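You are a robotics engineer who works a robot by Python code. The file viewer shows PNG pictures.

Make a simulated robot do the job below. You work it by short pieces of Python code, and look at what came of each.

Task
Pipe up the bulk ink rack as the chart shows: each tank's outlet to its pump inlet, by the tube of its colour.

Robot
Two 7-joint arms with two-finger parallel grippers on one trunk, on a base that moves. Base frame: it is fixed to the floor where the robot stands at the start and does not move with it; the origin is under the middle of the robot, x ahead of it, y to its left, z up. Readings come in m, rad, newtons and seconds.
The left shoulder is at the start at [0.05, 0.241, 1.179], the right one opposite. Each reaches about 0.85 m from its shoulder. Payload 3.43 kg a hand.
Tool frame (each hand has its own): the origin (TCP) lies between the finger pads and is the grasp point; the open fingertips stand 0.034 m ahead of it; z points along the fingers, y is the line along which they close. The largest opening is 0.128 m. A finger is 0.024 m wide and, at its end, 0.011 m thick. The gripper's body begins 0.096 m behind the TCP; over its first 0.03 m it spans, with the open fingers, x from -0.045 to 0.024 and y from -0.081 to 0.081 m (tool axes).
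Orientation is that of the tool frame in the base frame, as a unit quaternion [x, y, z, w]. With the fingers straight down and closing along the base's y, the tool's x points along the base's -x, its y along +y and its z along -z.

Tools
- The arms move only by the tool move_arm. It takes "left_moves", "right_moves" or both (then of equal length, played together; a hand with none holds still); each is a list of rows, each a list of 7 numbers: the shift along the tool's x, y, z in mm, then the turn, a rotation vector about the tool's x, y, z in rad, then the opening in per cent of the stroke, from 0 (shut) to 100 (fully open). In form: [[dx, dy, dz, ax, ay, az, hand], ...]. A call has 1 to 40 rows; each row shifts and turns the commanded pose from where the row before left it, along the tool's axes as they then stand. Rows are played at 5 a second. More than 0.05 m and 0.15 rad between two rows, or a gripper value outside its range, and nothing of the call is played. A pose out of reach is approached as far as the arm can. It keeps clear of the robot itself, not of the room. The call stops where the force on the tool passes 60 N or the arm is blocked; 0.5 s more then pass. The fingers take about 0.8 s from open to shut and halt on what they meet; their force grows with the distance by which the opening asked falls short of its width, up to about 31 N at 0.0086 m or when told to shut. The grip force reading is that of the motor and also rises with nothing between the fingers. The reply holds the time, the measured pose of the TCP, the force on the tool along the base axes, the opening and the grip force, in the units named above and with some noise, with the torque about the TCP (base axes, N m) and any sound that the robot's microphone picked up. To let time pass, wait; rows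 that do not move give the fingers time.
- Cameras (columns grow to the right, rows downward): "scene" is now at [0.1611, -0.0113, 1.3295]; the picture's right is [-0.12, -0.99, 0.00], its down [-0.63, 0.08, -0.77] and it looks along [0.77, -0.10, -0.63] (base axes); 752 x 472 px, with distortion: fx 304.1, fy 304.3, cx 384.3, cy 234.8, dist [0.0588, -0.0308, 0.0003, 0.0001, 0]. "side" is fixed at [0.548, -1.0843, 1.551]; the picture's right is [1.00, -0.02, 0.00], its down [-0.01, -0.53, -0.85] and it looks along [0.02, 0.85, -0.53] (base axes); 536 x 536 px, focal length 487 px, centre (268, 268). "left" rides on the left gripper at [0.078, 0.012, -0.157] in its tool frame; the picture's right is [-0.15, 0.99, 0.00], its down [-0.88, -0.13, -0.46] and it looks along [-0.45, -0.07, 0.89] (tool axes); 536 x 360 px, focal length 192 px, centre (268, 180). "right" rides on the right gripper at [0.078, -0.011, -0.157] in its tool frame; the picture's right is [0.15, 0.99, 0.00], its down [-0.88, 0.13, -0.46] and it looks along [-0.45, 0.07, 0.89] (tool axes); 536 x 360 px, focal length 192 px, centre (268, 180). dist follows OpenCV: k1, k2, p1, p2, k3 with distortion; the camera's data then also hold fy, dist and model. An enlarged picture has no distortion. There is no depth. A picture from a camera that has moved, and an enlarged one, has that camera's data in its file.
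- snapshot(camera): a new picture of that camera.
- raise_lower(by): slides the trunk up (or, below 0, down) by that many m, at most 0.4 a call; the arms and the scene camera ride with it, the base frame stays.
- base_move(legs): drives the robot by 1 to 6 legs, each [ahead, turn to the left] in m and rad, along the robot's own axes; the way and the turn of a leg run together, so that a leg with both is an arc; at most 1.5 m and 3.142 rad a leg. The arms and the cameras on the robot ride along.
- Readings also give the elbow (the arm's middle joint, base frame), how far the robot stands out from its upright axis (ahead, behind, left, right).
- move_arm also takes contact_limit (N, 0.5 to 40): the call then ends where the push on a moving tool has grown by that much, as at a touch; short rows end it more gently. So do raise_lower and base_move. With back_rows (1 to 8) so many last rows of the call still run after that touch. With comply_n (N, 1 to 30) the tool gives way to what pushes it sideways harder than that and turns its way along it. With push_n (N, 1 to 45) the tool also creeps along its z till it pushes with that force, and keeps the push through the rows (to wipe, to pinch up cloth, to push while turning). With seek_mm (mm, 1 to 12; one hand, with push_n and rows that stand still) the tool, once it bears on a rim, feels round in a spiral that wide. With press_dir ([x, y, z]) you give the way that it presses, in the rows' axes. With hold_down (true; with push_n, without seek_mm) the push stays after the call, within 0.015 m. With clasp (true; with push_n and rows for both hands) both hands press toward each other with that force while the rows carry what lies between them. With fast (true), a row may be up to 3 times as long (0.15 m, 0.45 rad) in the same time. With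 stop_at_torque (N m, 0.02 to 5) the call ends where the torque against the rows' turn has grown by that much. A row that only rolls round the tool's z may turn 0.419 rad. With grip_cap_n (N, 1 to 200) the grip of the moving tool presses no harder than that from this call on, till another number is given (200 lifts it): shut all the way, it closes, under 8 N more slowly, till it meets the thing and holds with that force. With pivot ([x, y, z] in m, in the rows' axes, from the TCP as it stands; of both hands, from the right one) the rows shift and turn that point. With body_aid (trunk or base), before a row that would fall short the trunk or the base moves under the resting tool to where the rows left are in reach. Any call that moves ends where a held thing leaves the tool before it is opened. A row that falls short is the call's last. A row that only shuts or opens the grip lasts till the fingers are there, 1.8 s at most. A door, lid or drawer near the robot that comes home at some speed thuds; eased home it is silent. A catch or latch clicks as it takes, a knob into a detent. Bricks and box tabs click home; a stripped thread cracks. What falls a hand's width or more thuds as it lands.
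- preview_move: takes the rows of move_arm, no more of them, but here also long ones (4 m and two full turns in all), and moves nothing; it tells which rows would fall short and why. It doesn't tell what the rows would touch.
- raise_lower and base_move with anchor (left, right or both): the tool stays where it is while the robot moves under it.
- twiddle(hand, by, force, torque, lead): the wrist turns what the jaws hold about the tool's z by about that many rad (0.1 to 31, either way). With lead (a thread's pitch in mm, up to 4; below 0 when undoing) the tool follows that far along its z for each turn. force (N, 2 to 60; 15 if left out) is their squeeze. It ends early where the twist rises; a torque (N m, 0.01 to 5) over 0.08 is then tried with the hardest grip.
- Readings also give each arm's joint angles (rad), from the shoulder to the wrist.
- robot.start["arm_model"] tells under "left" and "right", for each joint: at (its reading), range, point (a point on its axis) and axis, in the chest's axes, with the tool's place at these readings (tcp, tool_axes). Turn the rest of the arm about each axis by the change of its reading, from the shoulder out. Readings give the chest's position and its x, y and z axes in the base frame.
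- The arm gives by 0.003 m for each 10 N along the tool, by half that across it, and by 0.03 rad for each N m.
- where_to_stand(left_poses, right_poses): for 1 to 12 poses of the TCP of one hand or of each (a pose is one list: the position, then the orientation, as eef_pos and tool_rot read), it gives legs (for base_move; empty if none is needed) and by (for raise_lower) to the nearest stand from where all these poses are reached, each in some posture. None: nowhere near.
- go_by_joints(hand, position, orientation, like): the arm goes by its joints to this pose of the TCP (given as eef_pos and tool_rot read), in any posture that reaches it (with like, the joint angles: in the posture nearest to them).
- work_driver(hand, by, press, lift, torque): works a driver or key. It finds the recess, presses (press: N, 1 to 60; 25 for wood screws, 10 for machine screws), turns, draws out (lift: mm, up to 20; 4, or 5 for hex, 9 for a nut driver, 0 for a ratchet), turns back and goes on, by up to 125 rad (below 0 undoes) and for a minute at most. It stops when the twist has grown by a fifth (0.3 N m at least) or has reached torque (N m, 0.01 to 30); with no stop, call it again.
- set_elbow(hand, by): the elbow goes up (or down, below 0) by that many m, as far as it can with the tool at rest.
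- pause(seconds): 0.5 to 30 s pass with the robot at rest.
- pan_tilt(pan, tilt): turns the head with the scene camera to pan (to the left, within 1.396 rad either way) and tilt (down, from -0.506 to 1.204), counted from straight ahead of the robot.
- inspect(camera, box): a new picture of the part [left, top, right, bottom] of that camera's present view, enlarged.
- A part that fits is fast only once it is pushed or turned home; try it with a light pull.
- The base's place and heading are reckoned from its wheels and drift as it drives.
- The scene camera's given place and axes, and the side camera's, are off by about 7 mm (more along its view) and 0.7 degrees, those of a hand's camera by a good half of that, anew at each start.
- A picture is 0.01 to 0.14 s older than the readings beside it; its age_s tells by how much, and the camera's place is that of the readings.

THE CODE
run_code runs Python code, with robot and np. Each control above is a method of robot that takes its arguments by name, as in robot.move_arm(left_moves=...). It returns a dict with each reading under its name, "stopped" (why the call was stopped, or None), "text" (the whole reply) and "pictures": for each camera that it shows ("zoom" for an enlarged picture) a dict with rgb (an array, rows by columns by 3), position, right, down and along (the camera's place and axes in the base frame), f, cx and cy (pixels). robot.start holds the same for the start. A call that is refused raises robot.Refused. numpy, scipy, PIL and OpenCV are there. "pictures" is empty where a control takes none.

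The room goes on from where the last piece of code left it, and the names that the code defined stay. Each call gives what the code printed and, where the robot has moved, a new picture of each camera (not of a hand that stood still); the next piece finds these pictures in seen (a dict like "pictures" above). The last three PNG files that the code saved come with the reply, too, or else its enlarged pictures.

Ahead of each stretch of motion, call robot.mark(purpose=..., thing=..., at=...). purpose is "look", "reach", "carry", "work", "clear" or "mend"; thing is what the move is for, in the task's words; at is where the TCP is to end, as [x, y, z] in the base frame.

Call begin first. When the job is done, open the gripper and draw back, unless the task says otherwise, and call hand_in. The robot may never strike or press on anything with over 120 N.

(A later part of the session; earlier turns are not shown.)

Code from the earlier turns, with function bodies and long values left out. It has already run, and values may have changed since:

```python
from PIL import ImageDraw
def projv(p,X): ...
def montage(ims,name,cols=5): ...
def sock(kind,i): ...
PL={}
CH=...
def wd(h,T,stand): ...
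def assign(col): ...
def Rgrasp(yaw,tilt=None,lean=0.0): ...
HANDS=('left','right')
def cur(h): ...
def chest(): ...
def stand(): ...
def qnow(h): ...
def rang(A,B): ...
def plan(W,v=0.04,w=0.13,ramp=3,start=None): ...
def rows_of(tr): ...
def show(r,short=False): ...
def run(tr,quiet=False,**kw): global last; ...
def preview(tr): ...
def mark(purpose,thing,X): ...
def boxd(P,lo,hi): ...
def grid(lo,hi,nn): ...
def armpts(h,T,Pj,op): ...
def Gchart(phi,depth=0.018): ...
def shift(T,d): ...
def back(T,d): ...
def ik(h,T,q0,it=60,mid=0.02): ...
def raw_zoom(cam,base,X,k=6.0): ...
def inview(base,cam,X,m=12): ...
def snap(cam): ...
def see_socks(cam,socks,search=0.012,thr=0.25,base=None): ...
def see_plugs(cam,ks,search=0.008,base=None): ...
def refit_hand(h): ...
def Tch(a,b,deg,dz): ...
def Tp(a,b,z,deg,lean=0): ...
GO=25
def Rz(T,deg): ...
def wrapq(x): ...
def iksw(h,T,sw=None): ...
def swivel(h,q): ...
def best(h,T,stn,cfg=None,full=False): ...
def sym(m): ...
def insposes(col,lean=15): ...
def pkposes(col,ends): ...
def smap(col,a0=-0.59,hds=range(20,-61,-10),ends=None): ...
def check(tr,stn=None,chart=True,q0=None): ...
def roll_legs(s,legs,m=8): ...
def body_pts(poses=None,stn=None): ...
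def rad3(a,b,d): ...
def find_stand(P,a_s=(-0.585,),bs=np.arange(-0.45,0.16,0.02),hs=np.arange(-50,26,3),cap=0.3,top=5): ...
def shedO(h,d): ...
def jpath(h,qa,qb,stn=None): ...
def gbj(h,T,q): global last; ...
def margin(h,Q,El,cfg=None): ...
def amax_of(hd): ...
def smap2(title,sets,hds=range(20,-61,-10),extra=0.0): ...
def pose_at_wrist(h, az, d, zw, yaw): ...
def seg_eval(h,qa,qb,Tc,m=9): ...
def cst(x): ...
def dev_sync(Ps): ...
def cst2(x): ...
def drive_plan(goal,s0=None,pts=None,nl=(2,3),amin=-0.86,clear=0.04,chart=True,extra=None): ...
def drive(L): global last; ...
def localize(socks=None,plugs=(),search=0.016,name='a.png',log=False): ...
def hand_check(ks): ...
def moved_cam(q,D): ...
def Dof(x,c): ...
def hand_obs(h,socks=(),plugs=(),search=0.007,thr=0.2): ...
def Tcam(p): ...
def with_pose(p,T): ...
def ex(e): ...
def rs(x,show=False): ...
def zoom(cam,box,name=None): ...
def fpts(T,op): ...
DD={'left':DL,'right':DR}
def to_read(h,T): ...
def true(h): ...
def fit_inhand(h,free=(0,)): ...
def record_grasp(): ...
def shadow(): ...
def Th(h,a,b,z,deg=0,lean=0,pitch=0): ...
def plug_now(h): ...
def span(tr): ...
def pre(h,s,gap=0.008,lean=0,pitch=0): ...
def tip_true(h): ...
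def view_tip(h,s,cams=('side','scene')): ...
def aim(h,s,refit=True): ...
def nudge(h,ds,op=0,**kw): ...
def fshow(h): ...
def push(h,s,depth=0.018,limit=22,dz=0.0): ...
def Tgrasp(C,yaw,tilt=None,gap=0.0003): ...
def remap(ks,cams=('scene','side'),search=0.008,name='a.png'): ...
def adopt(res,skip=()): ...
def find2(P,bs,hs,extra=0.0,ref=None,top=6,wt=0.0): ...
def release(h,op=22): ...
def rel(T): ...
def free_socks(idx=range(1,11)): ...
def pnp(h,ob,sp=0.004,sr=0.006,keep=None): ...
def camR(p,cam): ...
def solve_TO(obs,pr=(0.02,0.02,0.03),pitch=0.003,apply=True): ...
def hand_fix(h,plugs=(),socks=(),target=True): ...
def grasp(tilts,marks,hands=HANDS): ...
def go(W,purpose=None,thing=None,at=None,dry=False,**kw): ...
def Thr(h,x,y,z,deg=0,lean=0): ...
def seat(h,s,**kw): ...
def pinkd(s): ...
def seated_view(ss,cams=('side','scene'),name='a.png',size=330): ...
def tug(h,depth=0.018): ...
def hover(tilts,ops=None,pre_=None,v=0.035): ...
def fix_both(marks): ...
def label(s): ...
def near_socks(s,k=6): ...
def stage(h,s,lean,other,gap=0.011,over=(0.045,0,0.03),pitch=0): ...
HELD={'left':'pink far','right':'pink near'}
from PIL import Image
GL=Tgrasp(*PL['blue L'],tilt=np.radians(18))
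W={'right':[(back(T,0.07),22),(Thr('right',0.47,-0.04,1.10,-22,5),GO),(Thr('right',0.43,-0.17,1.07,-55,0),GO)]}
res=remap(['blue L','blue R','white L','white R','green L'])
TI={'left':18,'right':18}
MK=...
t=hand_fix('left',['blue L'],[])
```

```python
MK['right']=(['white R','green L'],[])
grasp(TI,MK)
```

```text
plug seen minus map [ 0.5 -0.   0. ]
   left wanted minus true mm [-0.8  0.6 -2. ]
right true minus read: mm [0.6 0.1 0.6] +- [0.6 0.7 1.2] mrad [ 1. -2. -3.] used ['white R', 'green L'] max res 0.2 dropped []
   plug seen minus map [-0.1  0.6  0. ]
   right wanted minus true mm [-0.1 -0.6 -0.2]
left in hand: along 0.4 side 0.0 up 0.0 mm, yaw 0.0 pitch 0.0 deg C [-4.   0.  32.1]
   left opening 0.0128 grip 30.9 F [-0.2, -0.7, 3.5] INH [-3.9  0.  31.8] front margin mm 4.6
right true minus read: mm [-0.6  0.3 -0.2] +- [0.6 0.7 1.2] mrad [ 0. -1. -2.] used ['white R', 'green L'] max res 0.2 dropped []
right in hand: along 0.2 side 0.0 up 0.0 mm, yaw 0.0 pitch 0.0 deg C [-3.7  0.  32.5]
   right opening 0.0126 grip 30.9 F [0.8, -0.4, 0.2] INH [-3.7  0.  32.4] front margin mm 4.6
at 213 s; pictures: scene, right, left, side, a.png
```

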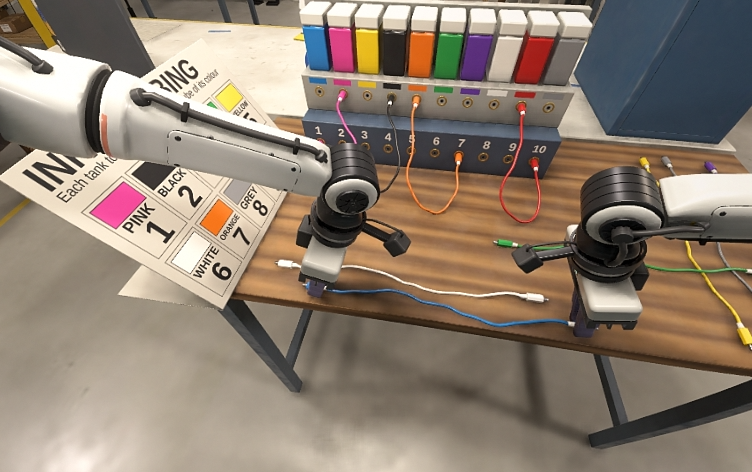

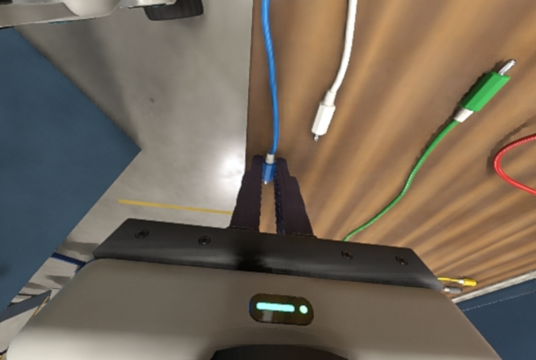

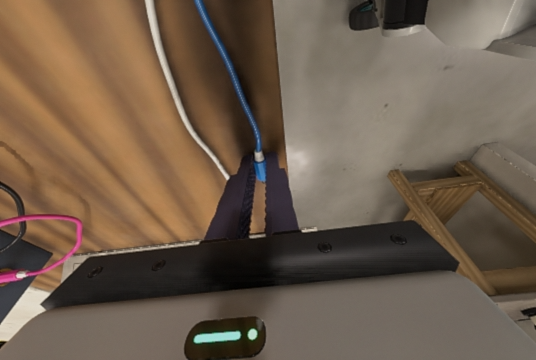

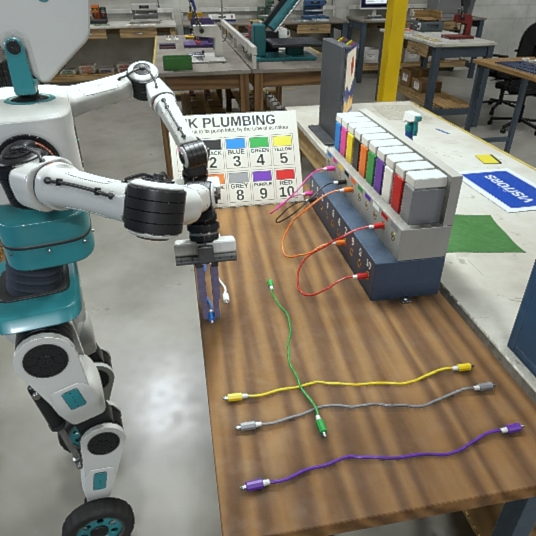

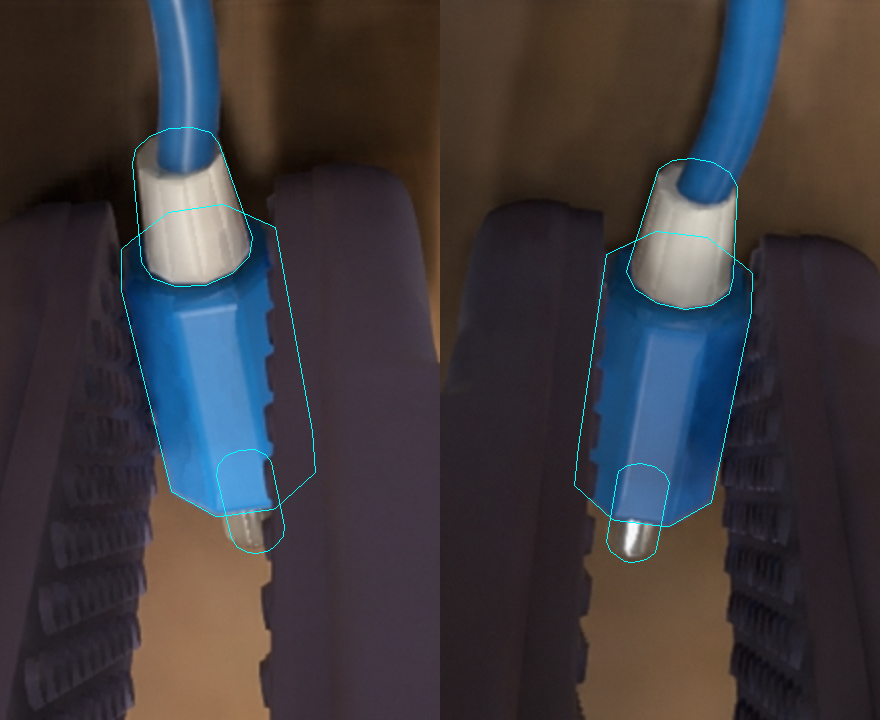

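```python
for k in ('blue L','blue R'): PL.pop(k)
W={'left':[(shift(cur('left'),[0,-0.004,0.05]),0),(Th('left',-0.36,0.245,1.02,55,-3),0),(Thr('left',0.46,0.15,1.09,0,-8),0)],
   'right':[(shift(cur('right'),[0,0.008,0.05]),0),(Th('right',-0.35,-0.12,1.02,-50,3),0),(Thr('right',0.45,-0.08,1.09,-10,8),0)]}
go(W,dry=True)
for leg in ([0.19,0],[0.185,0.05],[0.185,0.1],[0.19,-0.05]):
    st=roll_legs(stand(),np.array([leg]),1)[-1]; print(leg,st.round(3),round(amax_of(st[2]),3),[round(best(h,T,st),2) for h,T in insposes('blue',8)])
```

```text
left 16 rows; margin 0.19 at 0, end 0.43; jump 0.17 q [ 2.36  0.76 -2.1   2.07  1.84 -1.13  1.22] sw 115 {}
right 16 rows; margin 0.23 at 8, end 0.48; jump 0.12 q [ 2.04  0.58 -1.7   2.02 -1.47  1.39 -1.51] sw 105 {}
arm-arm 0.072 at 6
boot to boot max 0.400 at 0, end 0.226
preview 16 rows: every row is in reach
[0.19, 0] [-0.592  0.083  0.203] -0.587 [np.float64(0.43), np.float64(0.39)]
[0.185, 0.05] [-0.598  0.087  0.253] -0.593 [np.float64(0.33), np.float64(0.48)]
[0.185, 0.1] [-0.599  0.091  0.303] -0.599 [np.float64(0.24), np.float64(0.57)]
[0.19, -0.05] [-0.591  0.078  0.153] -0.58 [np.float64(0.49), np.float64(0.3)]
at 213 s; pictures: scene, side
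```

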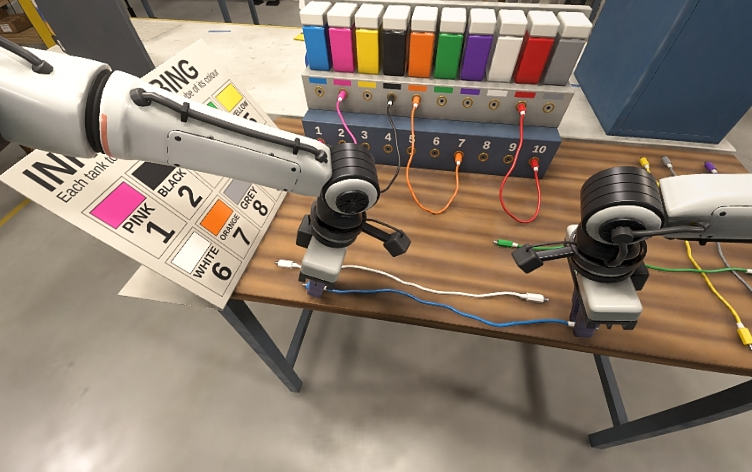

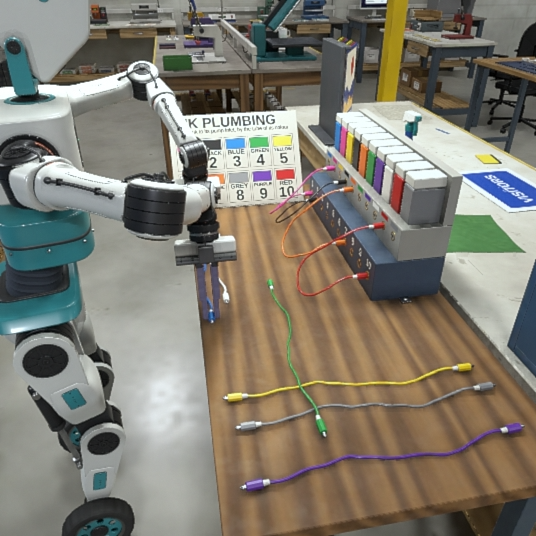

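```python
go(W,'carry','blue tube')
drive([[0.187,0]])
ob=localize(free_socks(range(1,11)),['white R','green L','white L'],name=None)
print(plug_now('left').round(3),plug_now('right').round(3))
```

```text
left 16 rows; margin 0.19 at 0, end 0.43; jump 0.17 q [ 2.36  0.76 -2.1   2.07  1.84 -1.13  1.22] sw 115 {}
right 16 rows; margin 0.23 at 8, end 0.48; jump 0.12 q [ 2.04  0.58 -1.7   2.02 -1.47  1.39 -1.51] sw 105 {}
arm-arm 0.072 at 6
boot to boot max 0.400 at 0, end 0.226
preview 16 rows: every row is in reach
t 216.3 stopped: None stand [-0.7777  0.0447 11.6529] chest z 1.227
  left [-0.3721  0.2864  1.1186] F [-0.4852  0.6961  0.3   ] M [-0.0151 -0.0278 -0.02  ] open 0.0128 grip 30.9 q [ 2.09  0.84 -1.78  2.07  1.71 -1.34  1.26] elbow [-0.626  0.546  1.334]
  right [-0.3364  0.0526  1.1184] F [-1.2516 -0.1829  0.5   ] M [-0.0063  0.0214 -0.01  ] open 0.0126 grip 31.0 q [ 1.94  0.59 -1.58  2.03 -1.53  1.48 -1.5 ] elbow [-0.402 -0.283  1.323]
t 218.2 stopped: None stand [-0.5894  0.0849 11.2518] chest z 1.2276
  left [-0.1877  0.3229  1.1183] F [-0.0351 -0.1969 -0.8   ] M [-0.0053 -0.0295  0.01  ] open 0.0128 grip 31.3 
  right [-0.1512  0.089   1.1179] F [-0.0457  0.3129  0.2   ] M [-0.0348 -0.0243  0.02  ] open 0.0126 grip 31.0 
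rack shift mm [-0.1  0.9] deg 0.07 pitch -0.0007 n 12 max res 0.6 dropped []
stand [-0.5892  0.0848 11.178 ]
[-0.173  0.321  1.09 ] [-0.138  0.093  1.088]
at 218 s; pictures: scene, right, left, side, 1125_zoom.png, 1126_zoom.png, 1127_zoom.png
```

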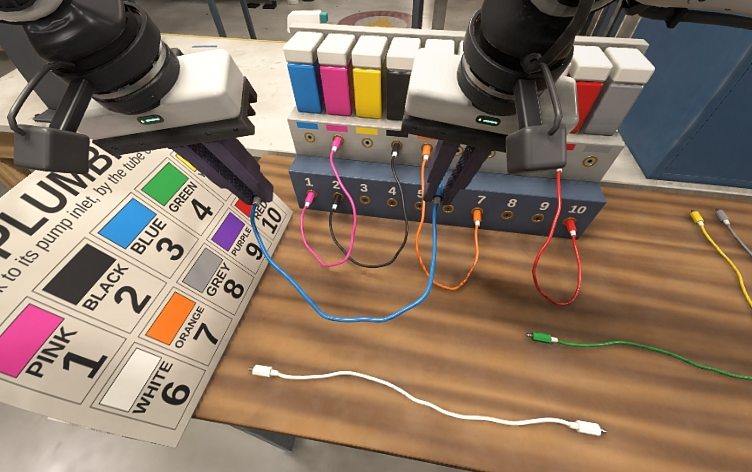

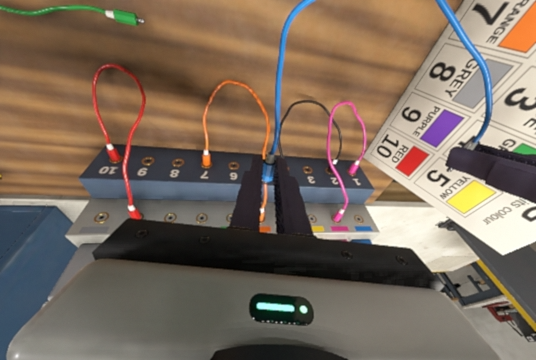

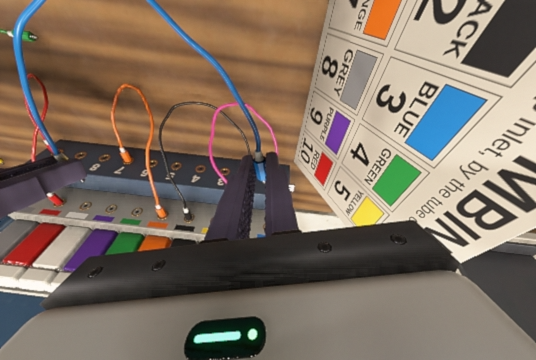

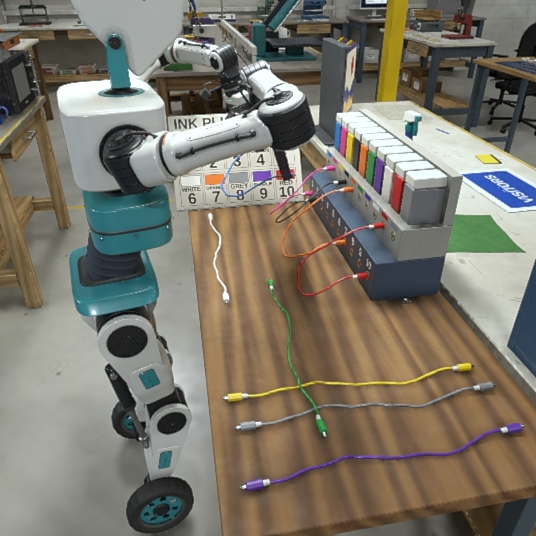

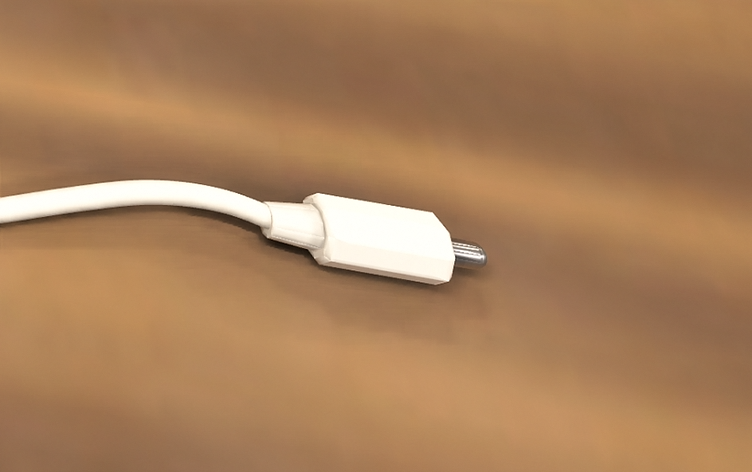

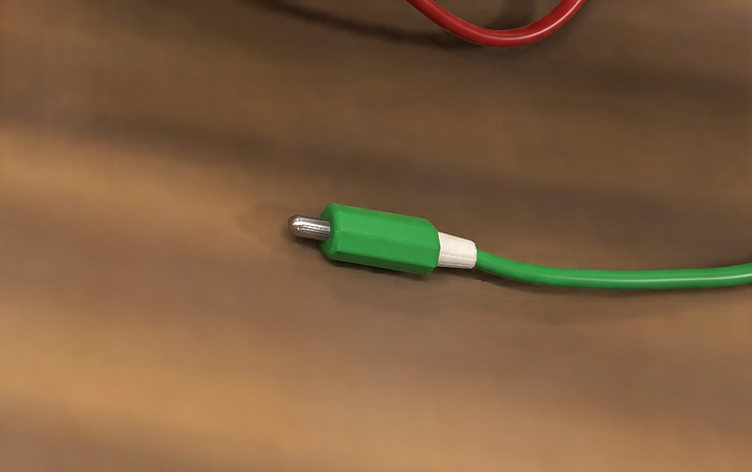

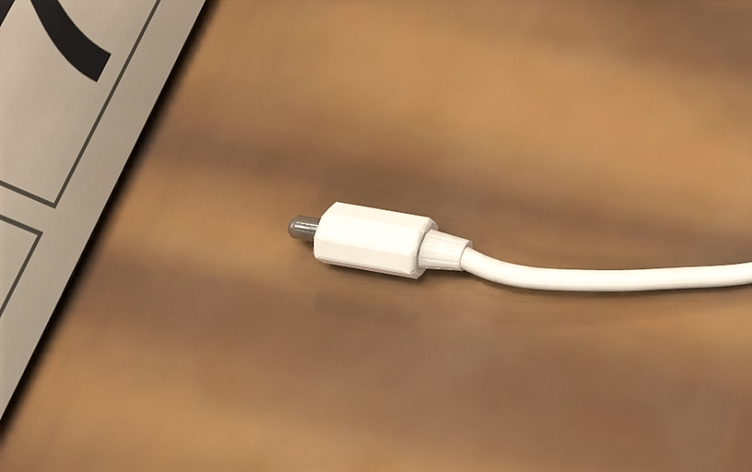

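```python
DD['left']=np.eye(4)
other=[(Th('right',-0.125,0.11,1.08,1,7),0),(Th('right',-0.11,0.125,1.07,0,6),0)]
stage('left',('out',1),-6,other,over=(0.05,0,0.025))
```

```text
left 9 rows; margin 0.42 at 0, end 0.54; jump 0.13 q [ 1.77  0.46 -1.75  1.22  1.69 -1.23  0.58] sw 100 {'upper': (0.03, 9, 154), 'tanks': (0.041, 9, 154)}
right 9 rows; margin 0.47 at 0, end 0.52; jump 0.04 q [ 1.89  0.44 -1.62  1.86 -1.59  1.48 -1.51] sw 100 {}
arm-arm 0.126 at 0
boot to boot max 0.249 at 9, end 0.249
preview 9 rows: every row is in reach
t 221.1 stopped: None stand [-0.5887  0.0849 11.178 ] chest z 1.224
  left [0.0025 0.3384 1.0581] F [ 0.0708  0.3937 -0.4   ] M [ 0.0081 -0.0116 -0.01  ] open 0.0128 grip 31.3 q [ 1.8   0.46 -1.79  1.22  1.73 -1.22  0.58] elbow [-0.336  0.501  1.287]
  right [-0.1262  0.1216  1.1003] F [-0.752   0.3384  0.7   ] M [-0.0232 -0.0161 -0.02  ] open 0.0126 grip 31.1 q [ 1.9   0.44 -1.62  1.87 -1.58  1.48 -1.5 ] elbow [-0.204 -0.204  1.316]
left true minus read: mm [ 0.1  0.1 -1.3] +- [1.  0.5 0.9] mrad [1. 1. 1.] used ['out3', 'out6', 'in3', 'in4'] max res 0.2 dropped []
left tip minus socket mm [-11.1  -0.6  -0.6] axis [ 1.     0.001 -0.003]
at 221 s; pictures: scene, right, left, side, a.png
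```

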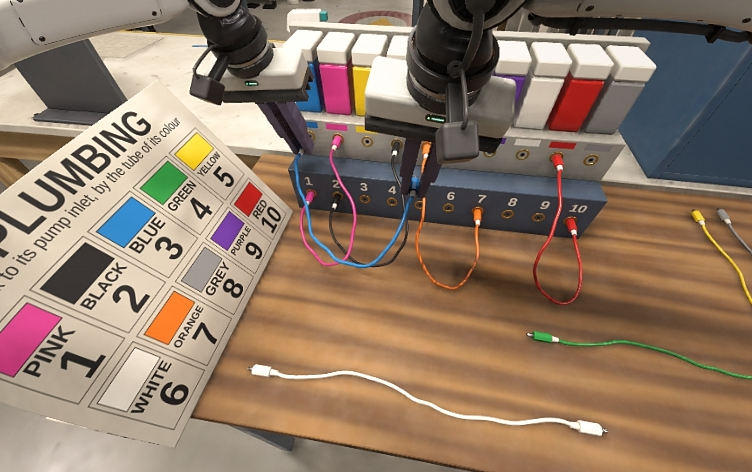

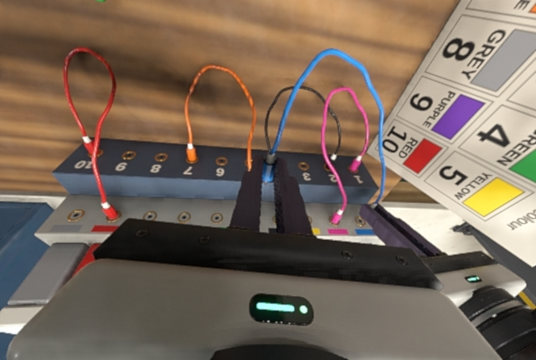

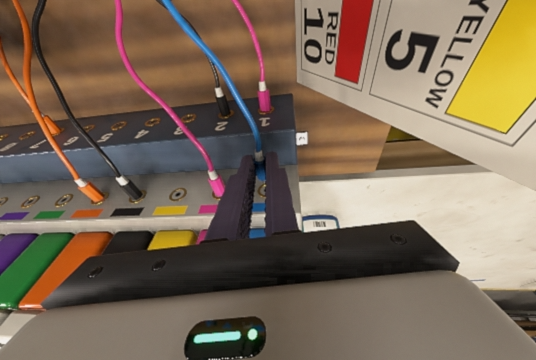

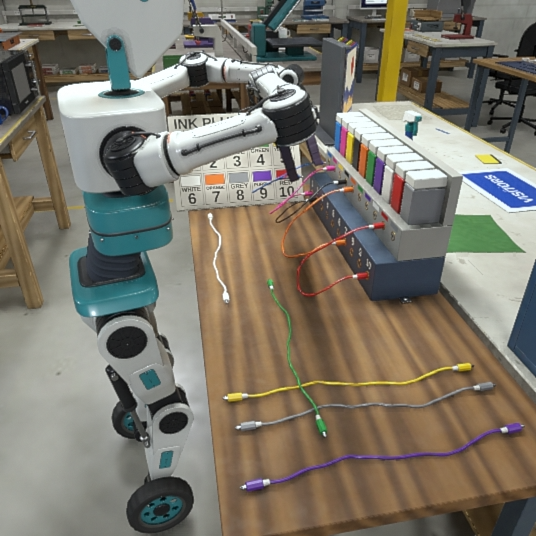

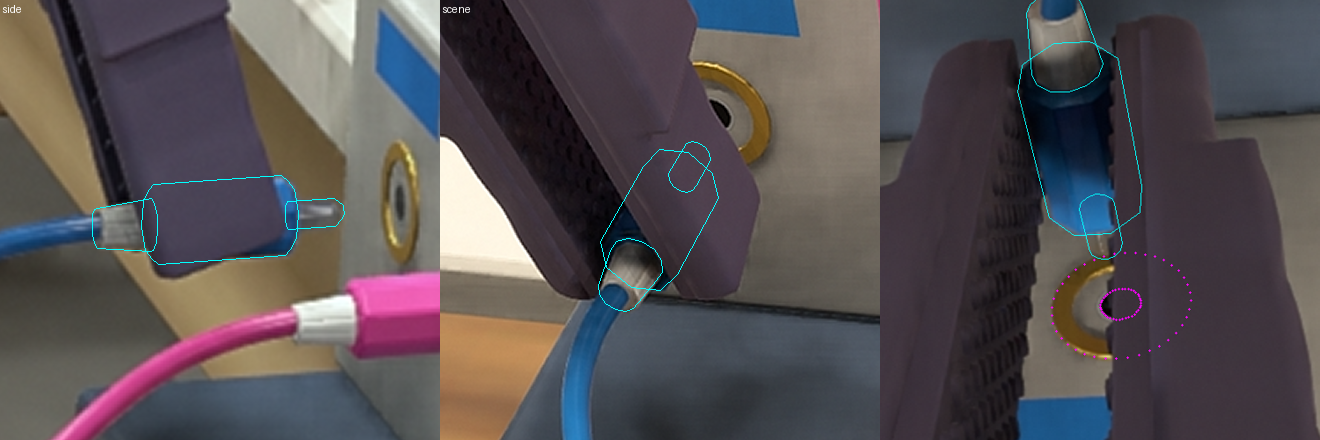

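```python
seat('left',('out',1),depth=0.0185)
```

```text
t 223.2 None F [-19.2   2.6   2.9] tip [ 9.8  0.9 -0.4] heard: snap
t 224.0 None F [5.3 0.6 0.7] tip [ 9.3  0.7 -0.6] heard: None
at 225 s; pictures: scene, left, side
```

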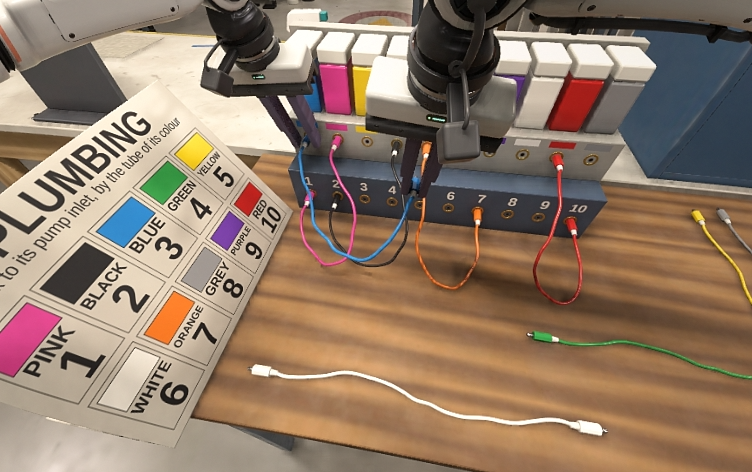

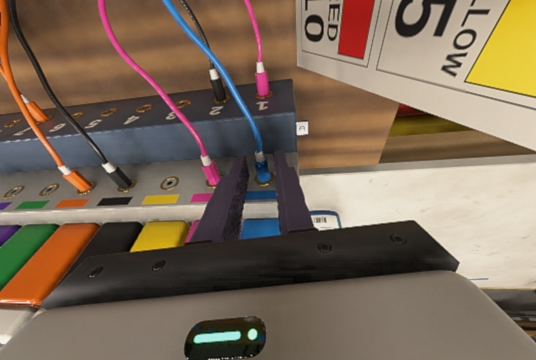

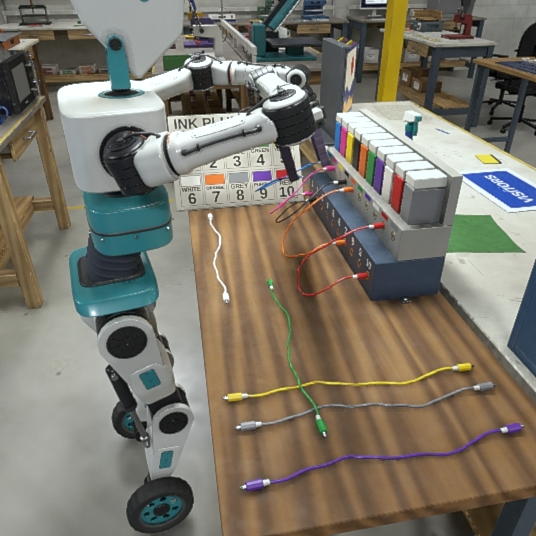

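```python
import cv2
from scipy import ndimage as ndi
def cmask(rgb,col):
    h=cv2.cvtColor(cv2.GaussianBlur(rgb,(0,0),0.8),cv2.COLOR_RGB2HSV).astype(int); H,S,V=h[...,0],h[...,1],h[...,2]
    return {'pink':(H>155)&(H<173)&(S>120)&(V>60),'red':((H>173)|(H<4))&(S>150)&(V>50),'orange':(H>5)&(H<16)&(S>175)&(V>130),'black':(V<62)&(S<70),
            'blue':(H>98)&(H<112)&(S>150)&(V>90),'green':(H>50)&(H<80)&(S>100)&(V>50),'purple':(H>125)&(H<148)&(S>125)&(V>60),'yellow':(H>21)&(H<33)&(S>140)&(V>120),
            'white':(S<45)&(V>175),'grey':(S<40)&(V>85)&(V<175)}[col]
def region_views(cams=('scene','side')):
    out=[]; cor=np.array([[a,b,z] for a in(-0.22,0.03) for b in(-0.22,0.38) for z in(0.88,1.04)])
    for cam in cams:
        base=snap(cam); uv=projv(camR(base,cam),cor); Hh,Ww=base['rgb'].shape[:2]
        box=[max(0,uv[:,0].min()),max(0,uv[:,1].min()),min(Ww,uv[:,0].max()),min(Hh,uv[:,1].max())]
        p=camR(zoom(cam,[int(x) for x in box]),cam)
        out.append(moved_cam(p,DD[cam]) if cam in HANDS else p)
    return out
def carve(col,views,tol=1.0):
    o,i=CH[col]; bs=[sock('out',o)[1],sock('in',i)[1]]
    G=np.stack(np.meshgrid(np.arange(-0.23,0.02,0.002),np.arange(min(bs)-0.05,max(bs)+0.05,0.002),np.arange(0.88,1.04,0.002),indexing='ij'),-1).reshape(-1,3)
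    G=G[(G[:,0]<-0.03)|(G[:,2]>0.99)]
    for p in views:
        m=ndi.binary_dilation(cmask(p['rgb'],col),iterations=1); uv=projv(p,G).round().astype(int); ok=(uv[:,0]>=0)&(uv[:,1]>=0)&(uv[:,0]<m.shape[1])&(uv[:,1]<m.shape[0])
        G=G[ok]; uv=uv[ok]; G=G[m[uv[:,1],uv[:,0]]]
    return G
RGBC=dict(pink=(255,60,170),red=(220,0,0),orange=(255,130,0),black=(0,0,0),blue=(0,110,255),green=(0,160,0),purple=(130,0,200),yellow=(220,200,0),white=(170,220,220),grey=(130,130,130))
def plot_tubes(TU,extra=(),name='a.png'):
    im=Image.new('RGB',(1300,900),'white'); d=ImageDraw.Draw(im); s=2000
    top=lambda P:np.c_[(0.40-P[:,1])*s,(0.06-P[:,0])*s]; fr=lambda P:np.c_[(0.40-P[:,1])*s,560+(1.045-P[:,2])*s]
    for i in range(1,11):
        x=(0.40-sock('in',i)[1])*s; d.line([x,0,x,900],fill=(225,225,225)); d.text((x,2),str(i),fill=(0,0,0))
    for a in (0,-0.05,-0.1,-0.15,-0.2): d.line([0,(0.06-a)*s,1300,(0.06-a)*s],fill=(225,225,225)); d.text((2,(0.06-a)*s),str(a),fill=(0,0,0))
    for z in (0.8794,0.9283,1.0284): d.line([0,560+(1.045-z)*s,1300,560+(1.045-z)*s],fill=(200,200,200))
    for c,P in list(TU.items())+[('x',E) for E in extra]:
        for f in (top,fr):
            for x,y in f(P): d.ellipse([x-1.5,y-1.5,x+1.5,y+1.5],fill=RGBC.get(c,(0,200,200)))
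    im.save(name)
VW=region_views(); TU={c:carve(c,VW) for c in ('pink','black','orange','red')}; print({c:len(v) for c,v in TU.items()})
montage([Image.fromarray(p['rgb']) for p in VW],'b.png'); plot_tubes(TU)
```

```text
{'pink': 2497, 'black': 24917, 'orange': 2043, 'red': 2173}
at 225 s; pictures: b.png, a.png
```

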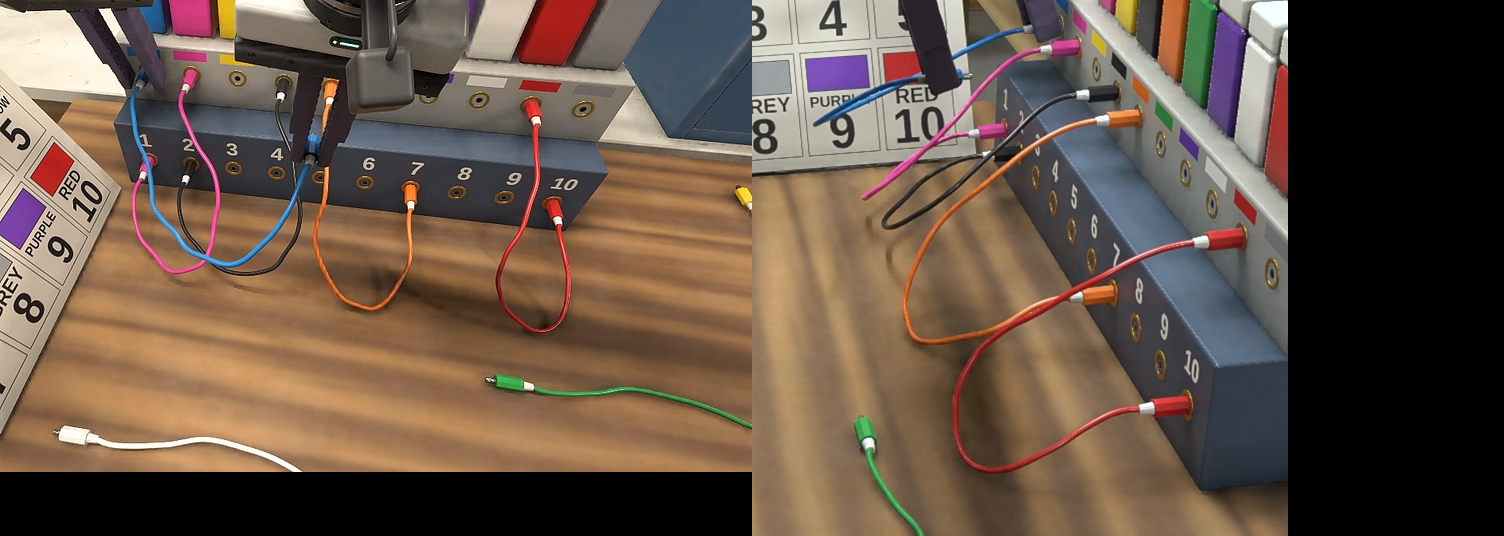

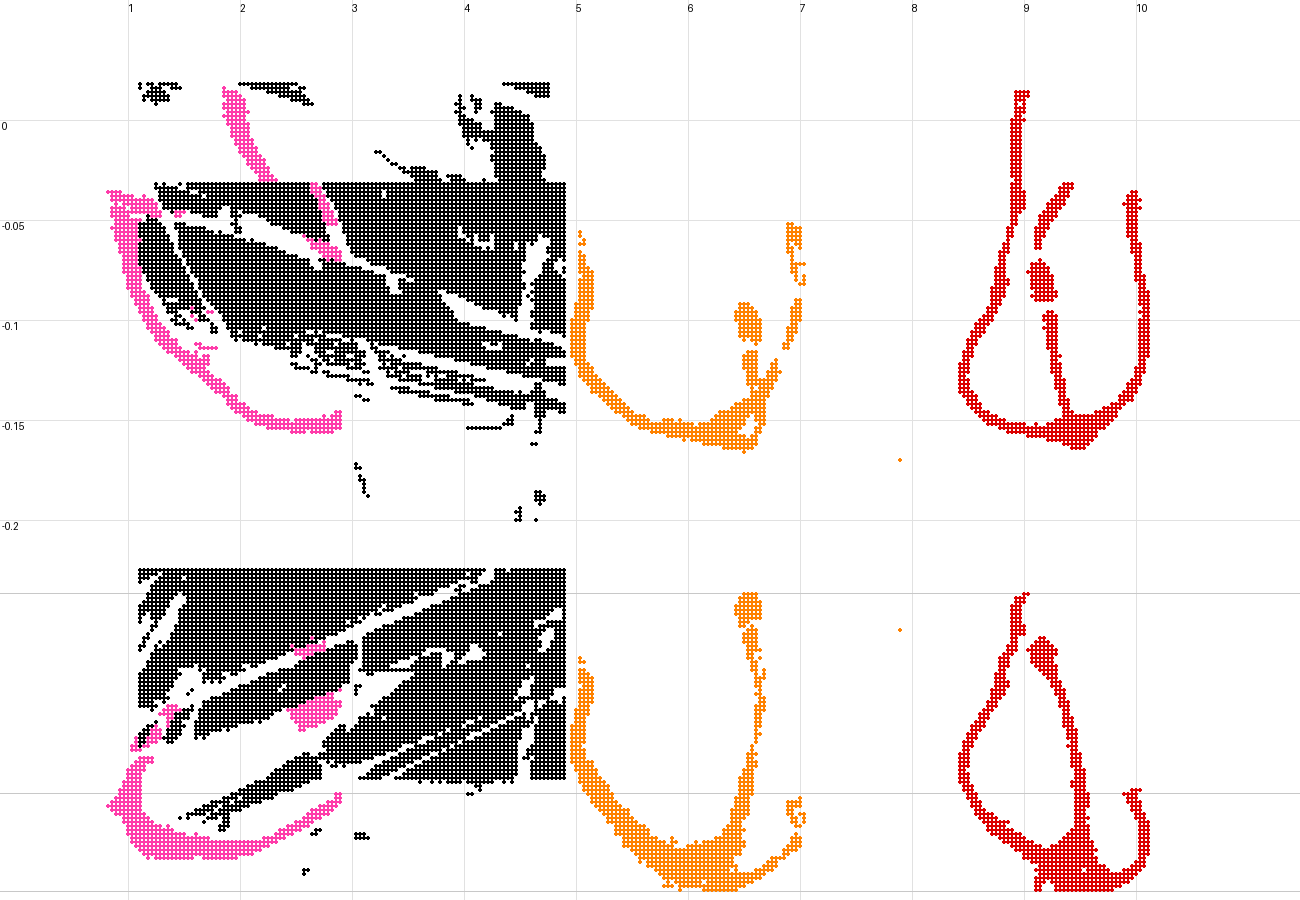

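```python
from scipy.sparse import csr_matrix
from scipy.sparse.csgraph import dijkstra
from scipy.interpolate import splprep,splev
def tmask(p,col):
    rgb=p['rgb']
    if col in('black','white','grey'):
        h=cv2.cvtColor(cv2.GaussianBlur(rgb,(0,0),0.8),cv2.COLOR_RGB2HSV); k=cv2.getStructuringElement(cv2.MORPH_ELLIPSE,(13,13)); V=h[...,2]
        if col=='black': return (cv2.morphologyEx(V,cv2.MORPH_BLACKHAT,k)>18)&(V<75)&(h[...,1]<110)
        if col=='white': return (cv2.morphologyEx(V,cv2.MORPH_TOPHAT,k)>30)&(h[...,1]<60)&(V>140)
        return (cv2.morphologyEx(h[...,1],cv2.MORPH_BLACKHAT,k)>30)&(h[...,1]<55)&(V>70)&(V<190)
    m=cmask(rgb,col)
    if col=='orange':
        h=cv2.cvtColor(cv2.GaussianBlur(rgb,(0,0),0.8),cv2.COLOR_RGB2HSV).astype(int); m=(h[...,0]>4)&(h[...,0]<16)&(h[...,1]>155)&(h[...,2]>150)
    return m
def trace(col,views,st=0.003,ends=None):
    o,i=CH[col]; A,B=ends or (sock('out',o)-[0.036,0,0],sock('in',i)-[0.036,0,0])
    ax=[np.arange(-0.24,0.02,st),np.arange(min(A[1],B[1])-0.09,max(A[1],B[1])+0.09,st),np.arange(0.881,1.05,st)]
    G=np.stack(np.meshgrid(*ax,indexing='ij'),-1); sh=G.shape[:3]; G=G.reshape(-1,3); c=np.zeros(len(G)); n=np.zeros(len(G))
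    for p in views:
        D=ndi.distance_transform_edt(~tmask(p,col)); uv=projv(p,G); z=(G-p['position'])@p['along']; ok=(uv[:,0]>=0)&(uv[:,1]>=0)&(uv[:,0]<D.shape[1]-1)&(uv[:,1]<D.shape[0]-1)&(z>0.05)
        d=ndi.map_coordinates(D,uv[ok].T[::-1],order=1)*z[ok]/p['f']; c[ok]+=np.minimum(d/0.004,1)**2; n[ok]+=1
    c=0.004+(c/np.maximum(n,1))**1.5+(n<2)*1; c[(G[:,0]>-0.03)&(G[:,2]<0.99)]=50
    idx=np.arange(len(G)).reshape(sh); keep=c<0.95; I=[];J=[];Wt=[]
    near=lambda X:int(np.argmin(((G-X)**2).sum(1))); ia,ib=near(A),near(B); keep|=(np.linalg.norm(G-A,axis=1)<0.02)|(np.linalg.norm(G-B,axis=1)<0.02)
    for d in [(x,y,z) for x in(0,1) for y in(-1,0,1) for z in(-1,0,1) if (x,y,z)>(0,0,0)]:
        s0=tuple(slice(max(0,-k),sh[j]-max(0,k)) for j,k in enumerate(d)); s1=tuple(slice(max(0,k),sh[j]-max(0,-k)) for j,k in enumerate(d))
        a,b=idx[s0].ravel(),idx[s1].ravel(); m=keep[a]&keep[b]; a,b=a[m],b[m]; I.append(a);J.append(b);Wt.append((c[a]+c[b])*np.linalg.norm(d))
    M=csr_matrix((np.concatenate(Wt),(np.concatenate(I),np.concatenate(J))),shape=(len(G),len(G))); dd,pr=dijkstra(M,False,ia,True); path=[ib]
    while path[-1]!=ia and path[-1]>=0: path.append(pr[path[-1]])
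    P=ndi.gaussian_filter1d(G[path[::-1]],1.5,axis=0,mode='nearest'); print(col,'length %.3f'%np.linalg.norm(np.diff(P,axis=0),axis=1).sum(),'a min %.3f z min %.3f'%(P[:,0].min(),P[:,2].min())); return P
def show_trace(VW,TU,name='b.png'):
    ims=[]
    for p in VW:
        im=Image.fromarray(p['rgb']); d=ImageDraw.Draw(im)
        for c,P in TU.items():
            for x,y in projv(p,P[::2]): d.ellipse([x-1,y-1,x+1,y+1],fill=(0,255,255))
        ims.append(im)
    montage(ims,name,2)
ob,_=hand_obs('right',free_socks(range(1,11))); DD['right']=pnp('right',ob)
ob,_=hand_obs('left',free_socks(range(1,7))); DD['left']=pnp('left',ob)
VW=region_views(('scene','side','right','left')); TU={c:trace(c,VW) for c in ('pink','black','orange','red')}
show_trace(VW,TU); plot_tubes(TU)
```

```text
right true minus read: mm [-0.7  0.1 -0.6] +- [0.8 0.6 0.8] mrad [-1.  1.  0.] used ['in3', 'in6', 'in8', 'in9', 'out6', 'out7', 'out8', 'out10'] max res 0.3 dropped []
left true minus read: mm [ 0.8 -0.6 -0.7] +- [0.9 0.5 0.9] mrad [1. 0. 1.] used ['in3', 'in4', 'in5', 'out3', 'out6'] max res 0.4 dropped []
pink length 0.409 a min -0.153 z min 0.899
black length 0.405 a min -0.150 z min 0.908
orange length 0.406 a min -0.156 z min 0.887
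red length 0.406 a min -0.156 z min 0.885
at 225 s; pictures: b.png, a.png
```

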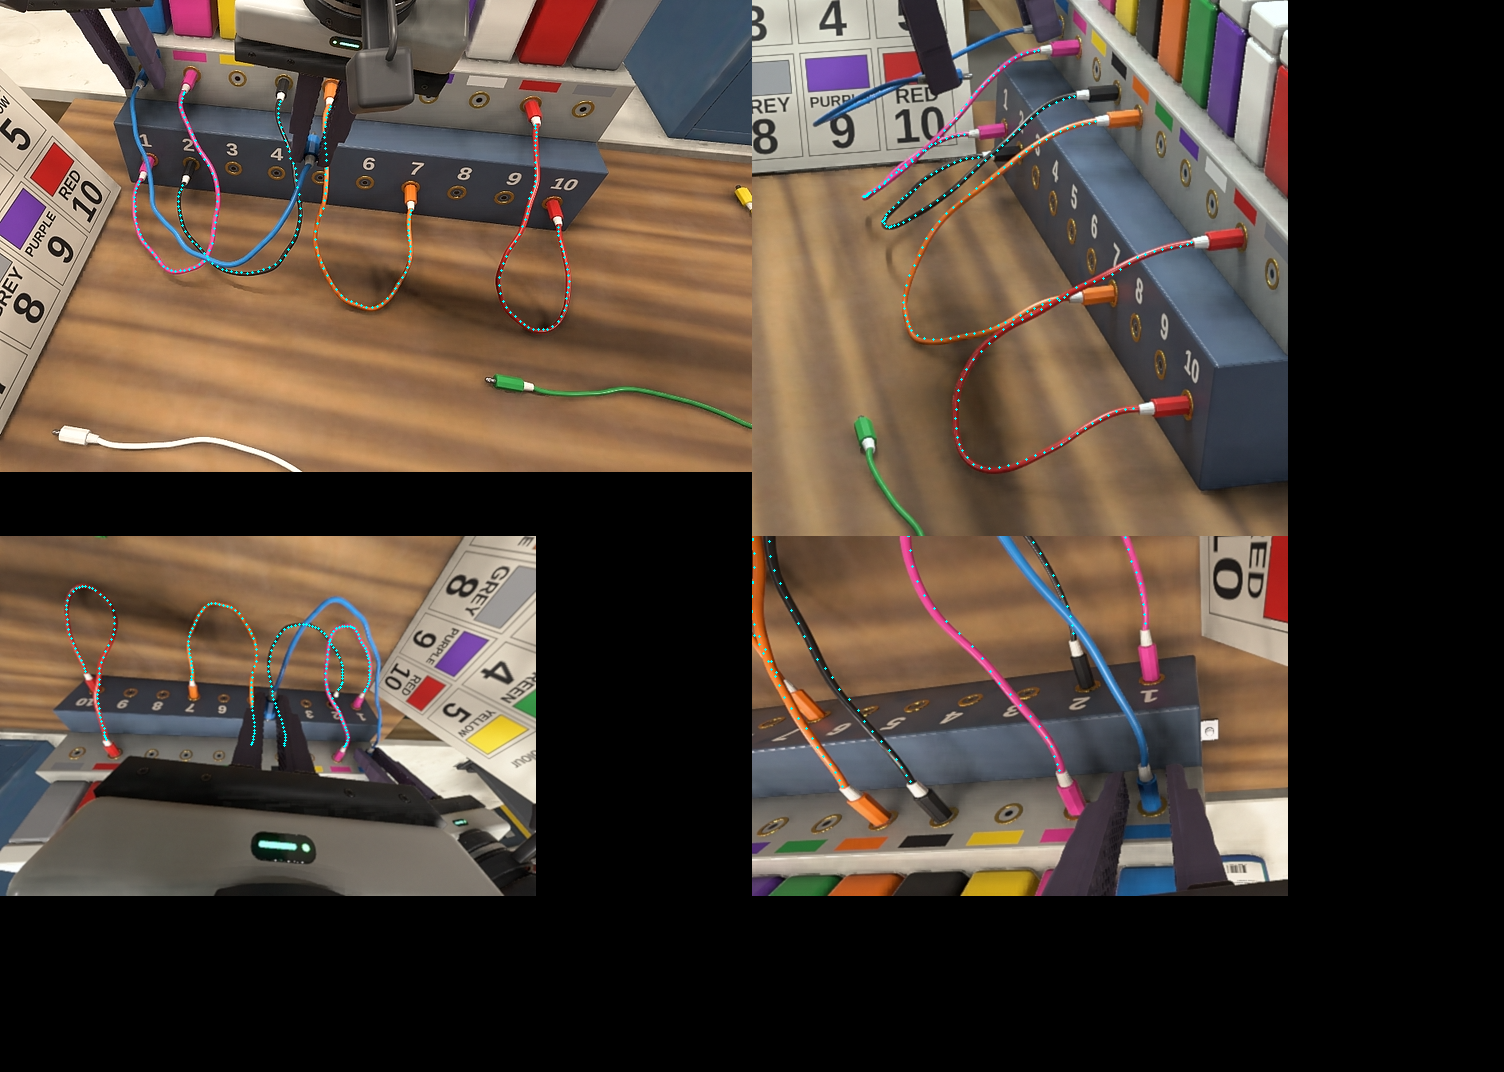

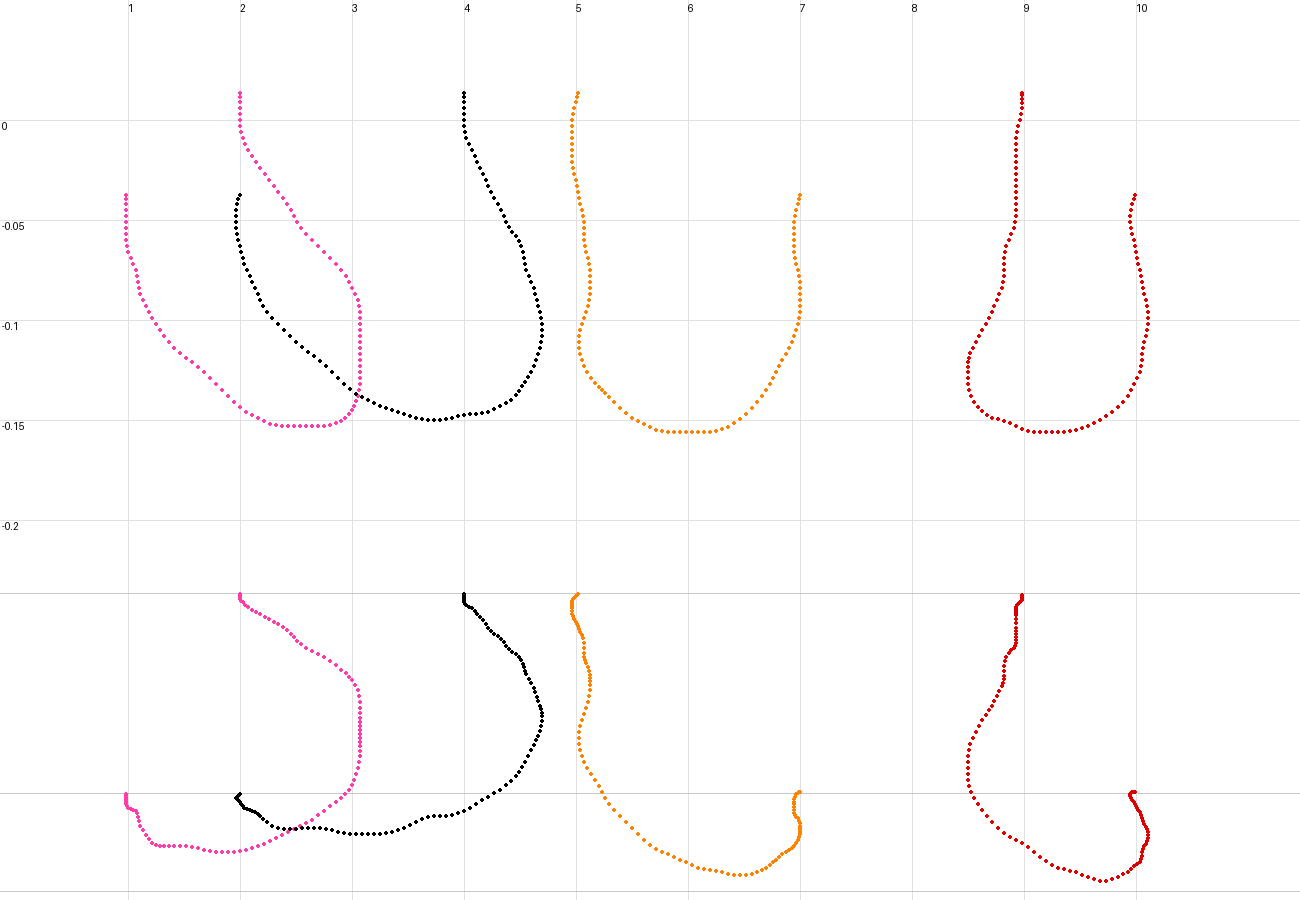

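```python
def hand_tube(T,op,P,held=True):
    """distance of tube points to fingers (as one block) and gripper body"""
    Q=(P-T[:3,3])@T[:3,:3]; w=max(op*0.00064,0.0066 if held else 0)
    fz=np.clip((0.034-Q[:,2])/0.13,0,1); hy=w+0.011+0.011*fz; hx=0.012+0.003*fz
    q=np.c_[np.abs(Q[:,0])-hx,np.abs(Q[:,1])-hy,np.maximum(Q[:,2]-0.034,-0.096-Q[:,2])]; d1=np.linalg.norm(np.maximum(q,0),axis=1)+np.minimum(q.max(1),0)
    q=np.c_[np.maximum(Q[:,0]-0.024,-0.045-Q[:,0]),np.abs(Q[:,1])-0.081,Q[:,2]+0.096]; d2=np.linalg.norm(np.maximum(q,0),axis=1)+np.minimum(q.max(1),0)
    return np.minimum(d1,d2)-0.0022
def tube_clear(trh,TU,skip=()):
    return {c:(round(1e3*min(v)),int(np.argmin(v))) for c,v in ((c,[hand_tube(T,o,P).min() for T,o in trh]) for c,P in TU.items() if c not in skip) if min(v)<0.03}
s=('in',3)
for lean in (5,10,15,20):
    print(lean,[tube_clear([(pre('right',s,g,lean),o)],TU) for g,o in((0.011,0),(-0.01,0),(-0.01,22))],round(best('right',pre('right',s,-0.01,lean),stand()),2))
T=cur('left'); other=[(back(T,0.08),22),(Th('left',-0.15,0.38,1.11,15,-5),GO),(Th('left',-0.235,0.37,1.10,38,0),GO)]
lean=14; W={'right':[(Th('right',-0.095,0.16,1.06,0,10),0),(shift(pre('right',s,0.035,lean),[0,-0.027,0.055]),0),(pre('right',s,0.011,lean),0)],'left':other}
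tr=go(W,dry=True,v=0.032); print(tube_clear(tr['right'],TU))
```

```text
5 [{'pink': (-6, 0)}, {'pink': (3, 0), 'black': (29, 0)}, {'pink': (-2, 0), 'black': (22, 0)}] 0.34
10 [{'pink': (-4, 0)}, {'pink': (8, 0), 'black': (21, 0), 'orange': (23, 0)}, {'pink': (3, 0), 'black': (15, 0), 'orange': (23, 0)}] 0.42
15 [{'pink': (-1, 0), 'black': (24, 0), 'orange': (21, 0)}, {'pink': (13, 0), 'black': (14, 0), 'orange': (13, 0)}, {'pink': (8, 0), 'black': (7, 0), 'orange': (13, 0)}] 0.49
20 [{'pink': (3, 0), 'black': (17, 0), 'orange': (14, 0)}, {'pink': (17, 0), 'black': (6, 0), 'orange': (7, 0)}, {'pink': (13, 0), 'black': (0, 0), 'orange': (7, 0)}] 0.56
right 14 rows; margin 0.47 at 14, end 0.47; jump 0.06 q [ 1.61  0.2  -1.78  1.43 -1.81  1.11 -1.59] sw 100 {'base': (0.03, 14, 154)}
left 14 rows; margin 0.30 at 14, end 0.30; jump 0.20 q [ 2.11  0.85 -1.68  2.2   1.72 -1.68  1.78] sw 100 {'base': (0.049, 0, 182), 'upper': (0.009, 0, 158), 'tanks': (0.02, 0, 158)}
arm-arm 0.100 at 5
preview 14 rows: every row is in reach
{'pink': (-2, 14), 'black': (22, 9), 'orange': (23, 14)}
at 225 s; pictures: scene, side
```

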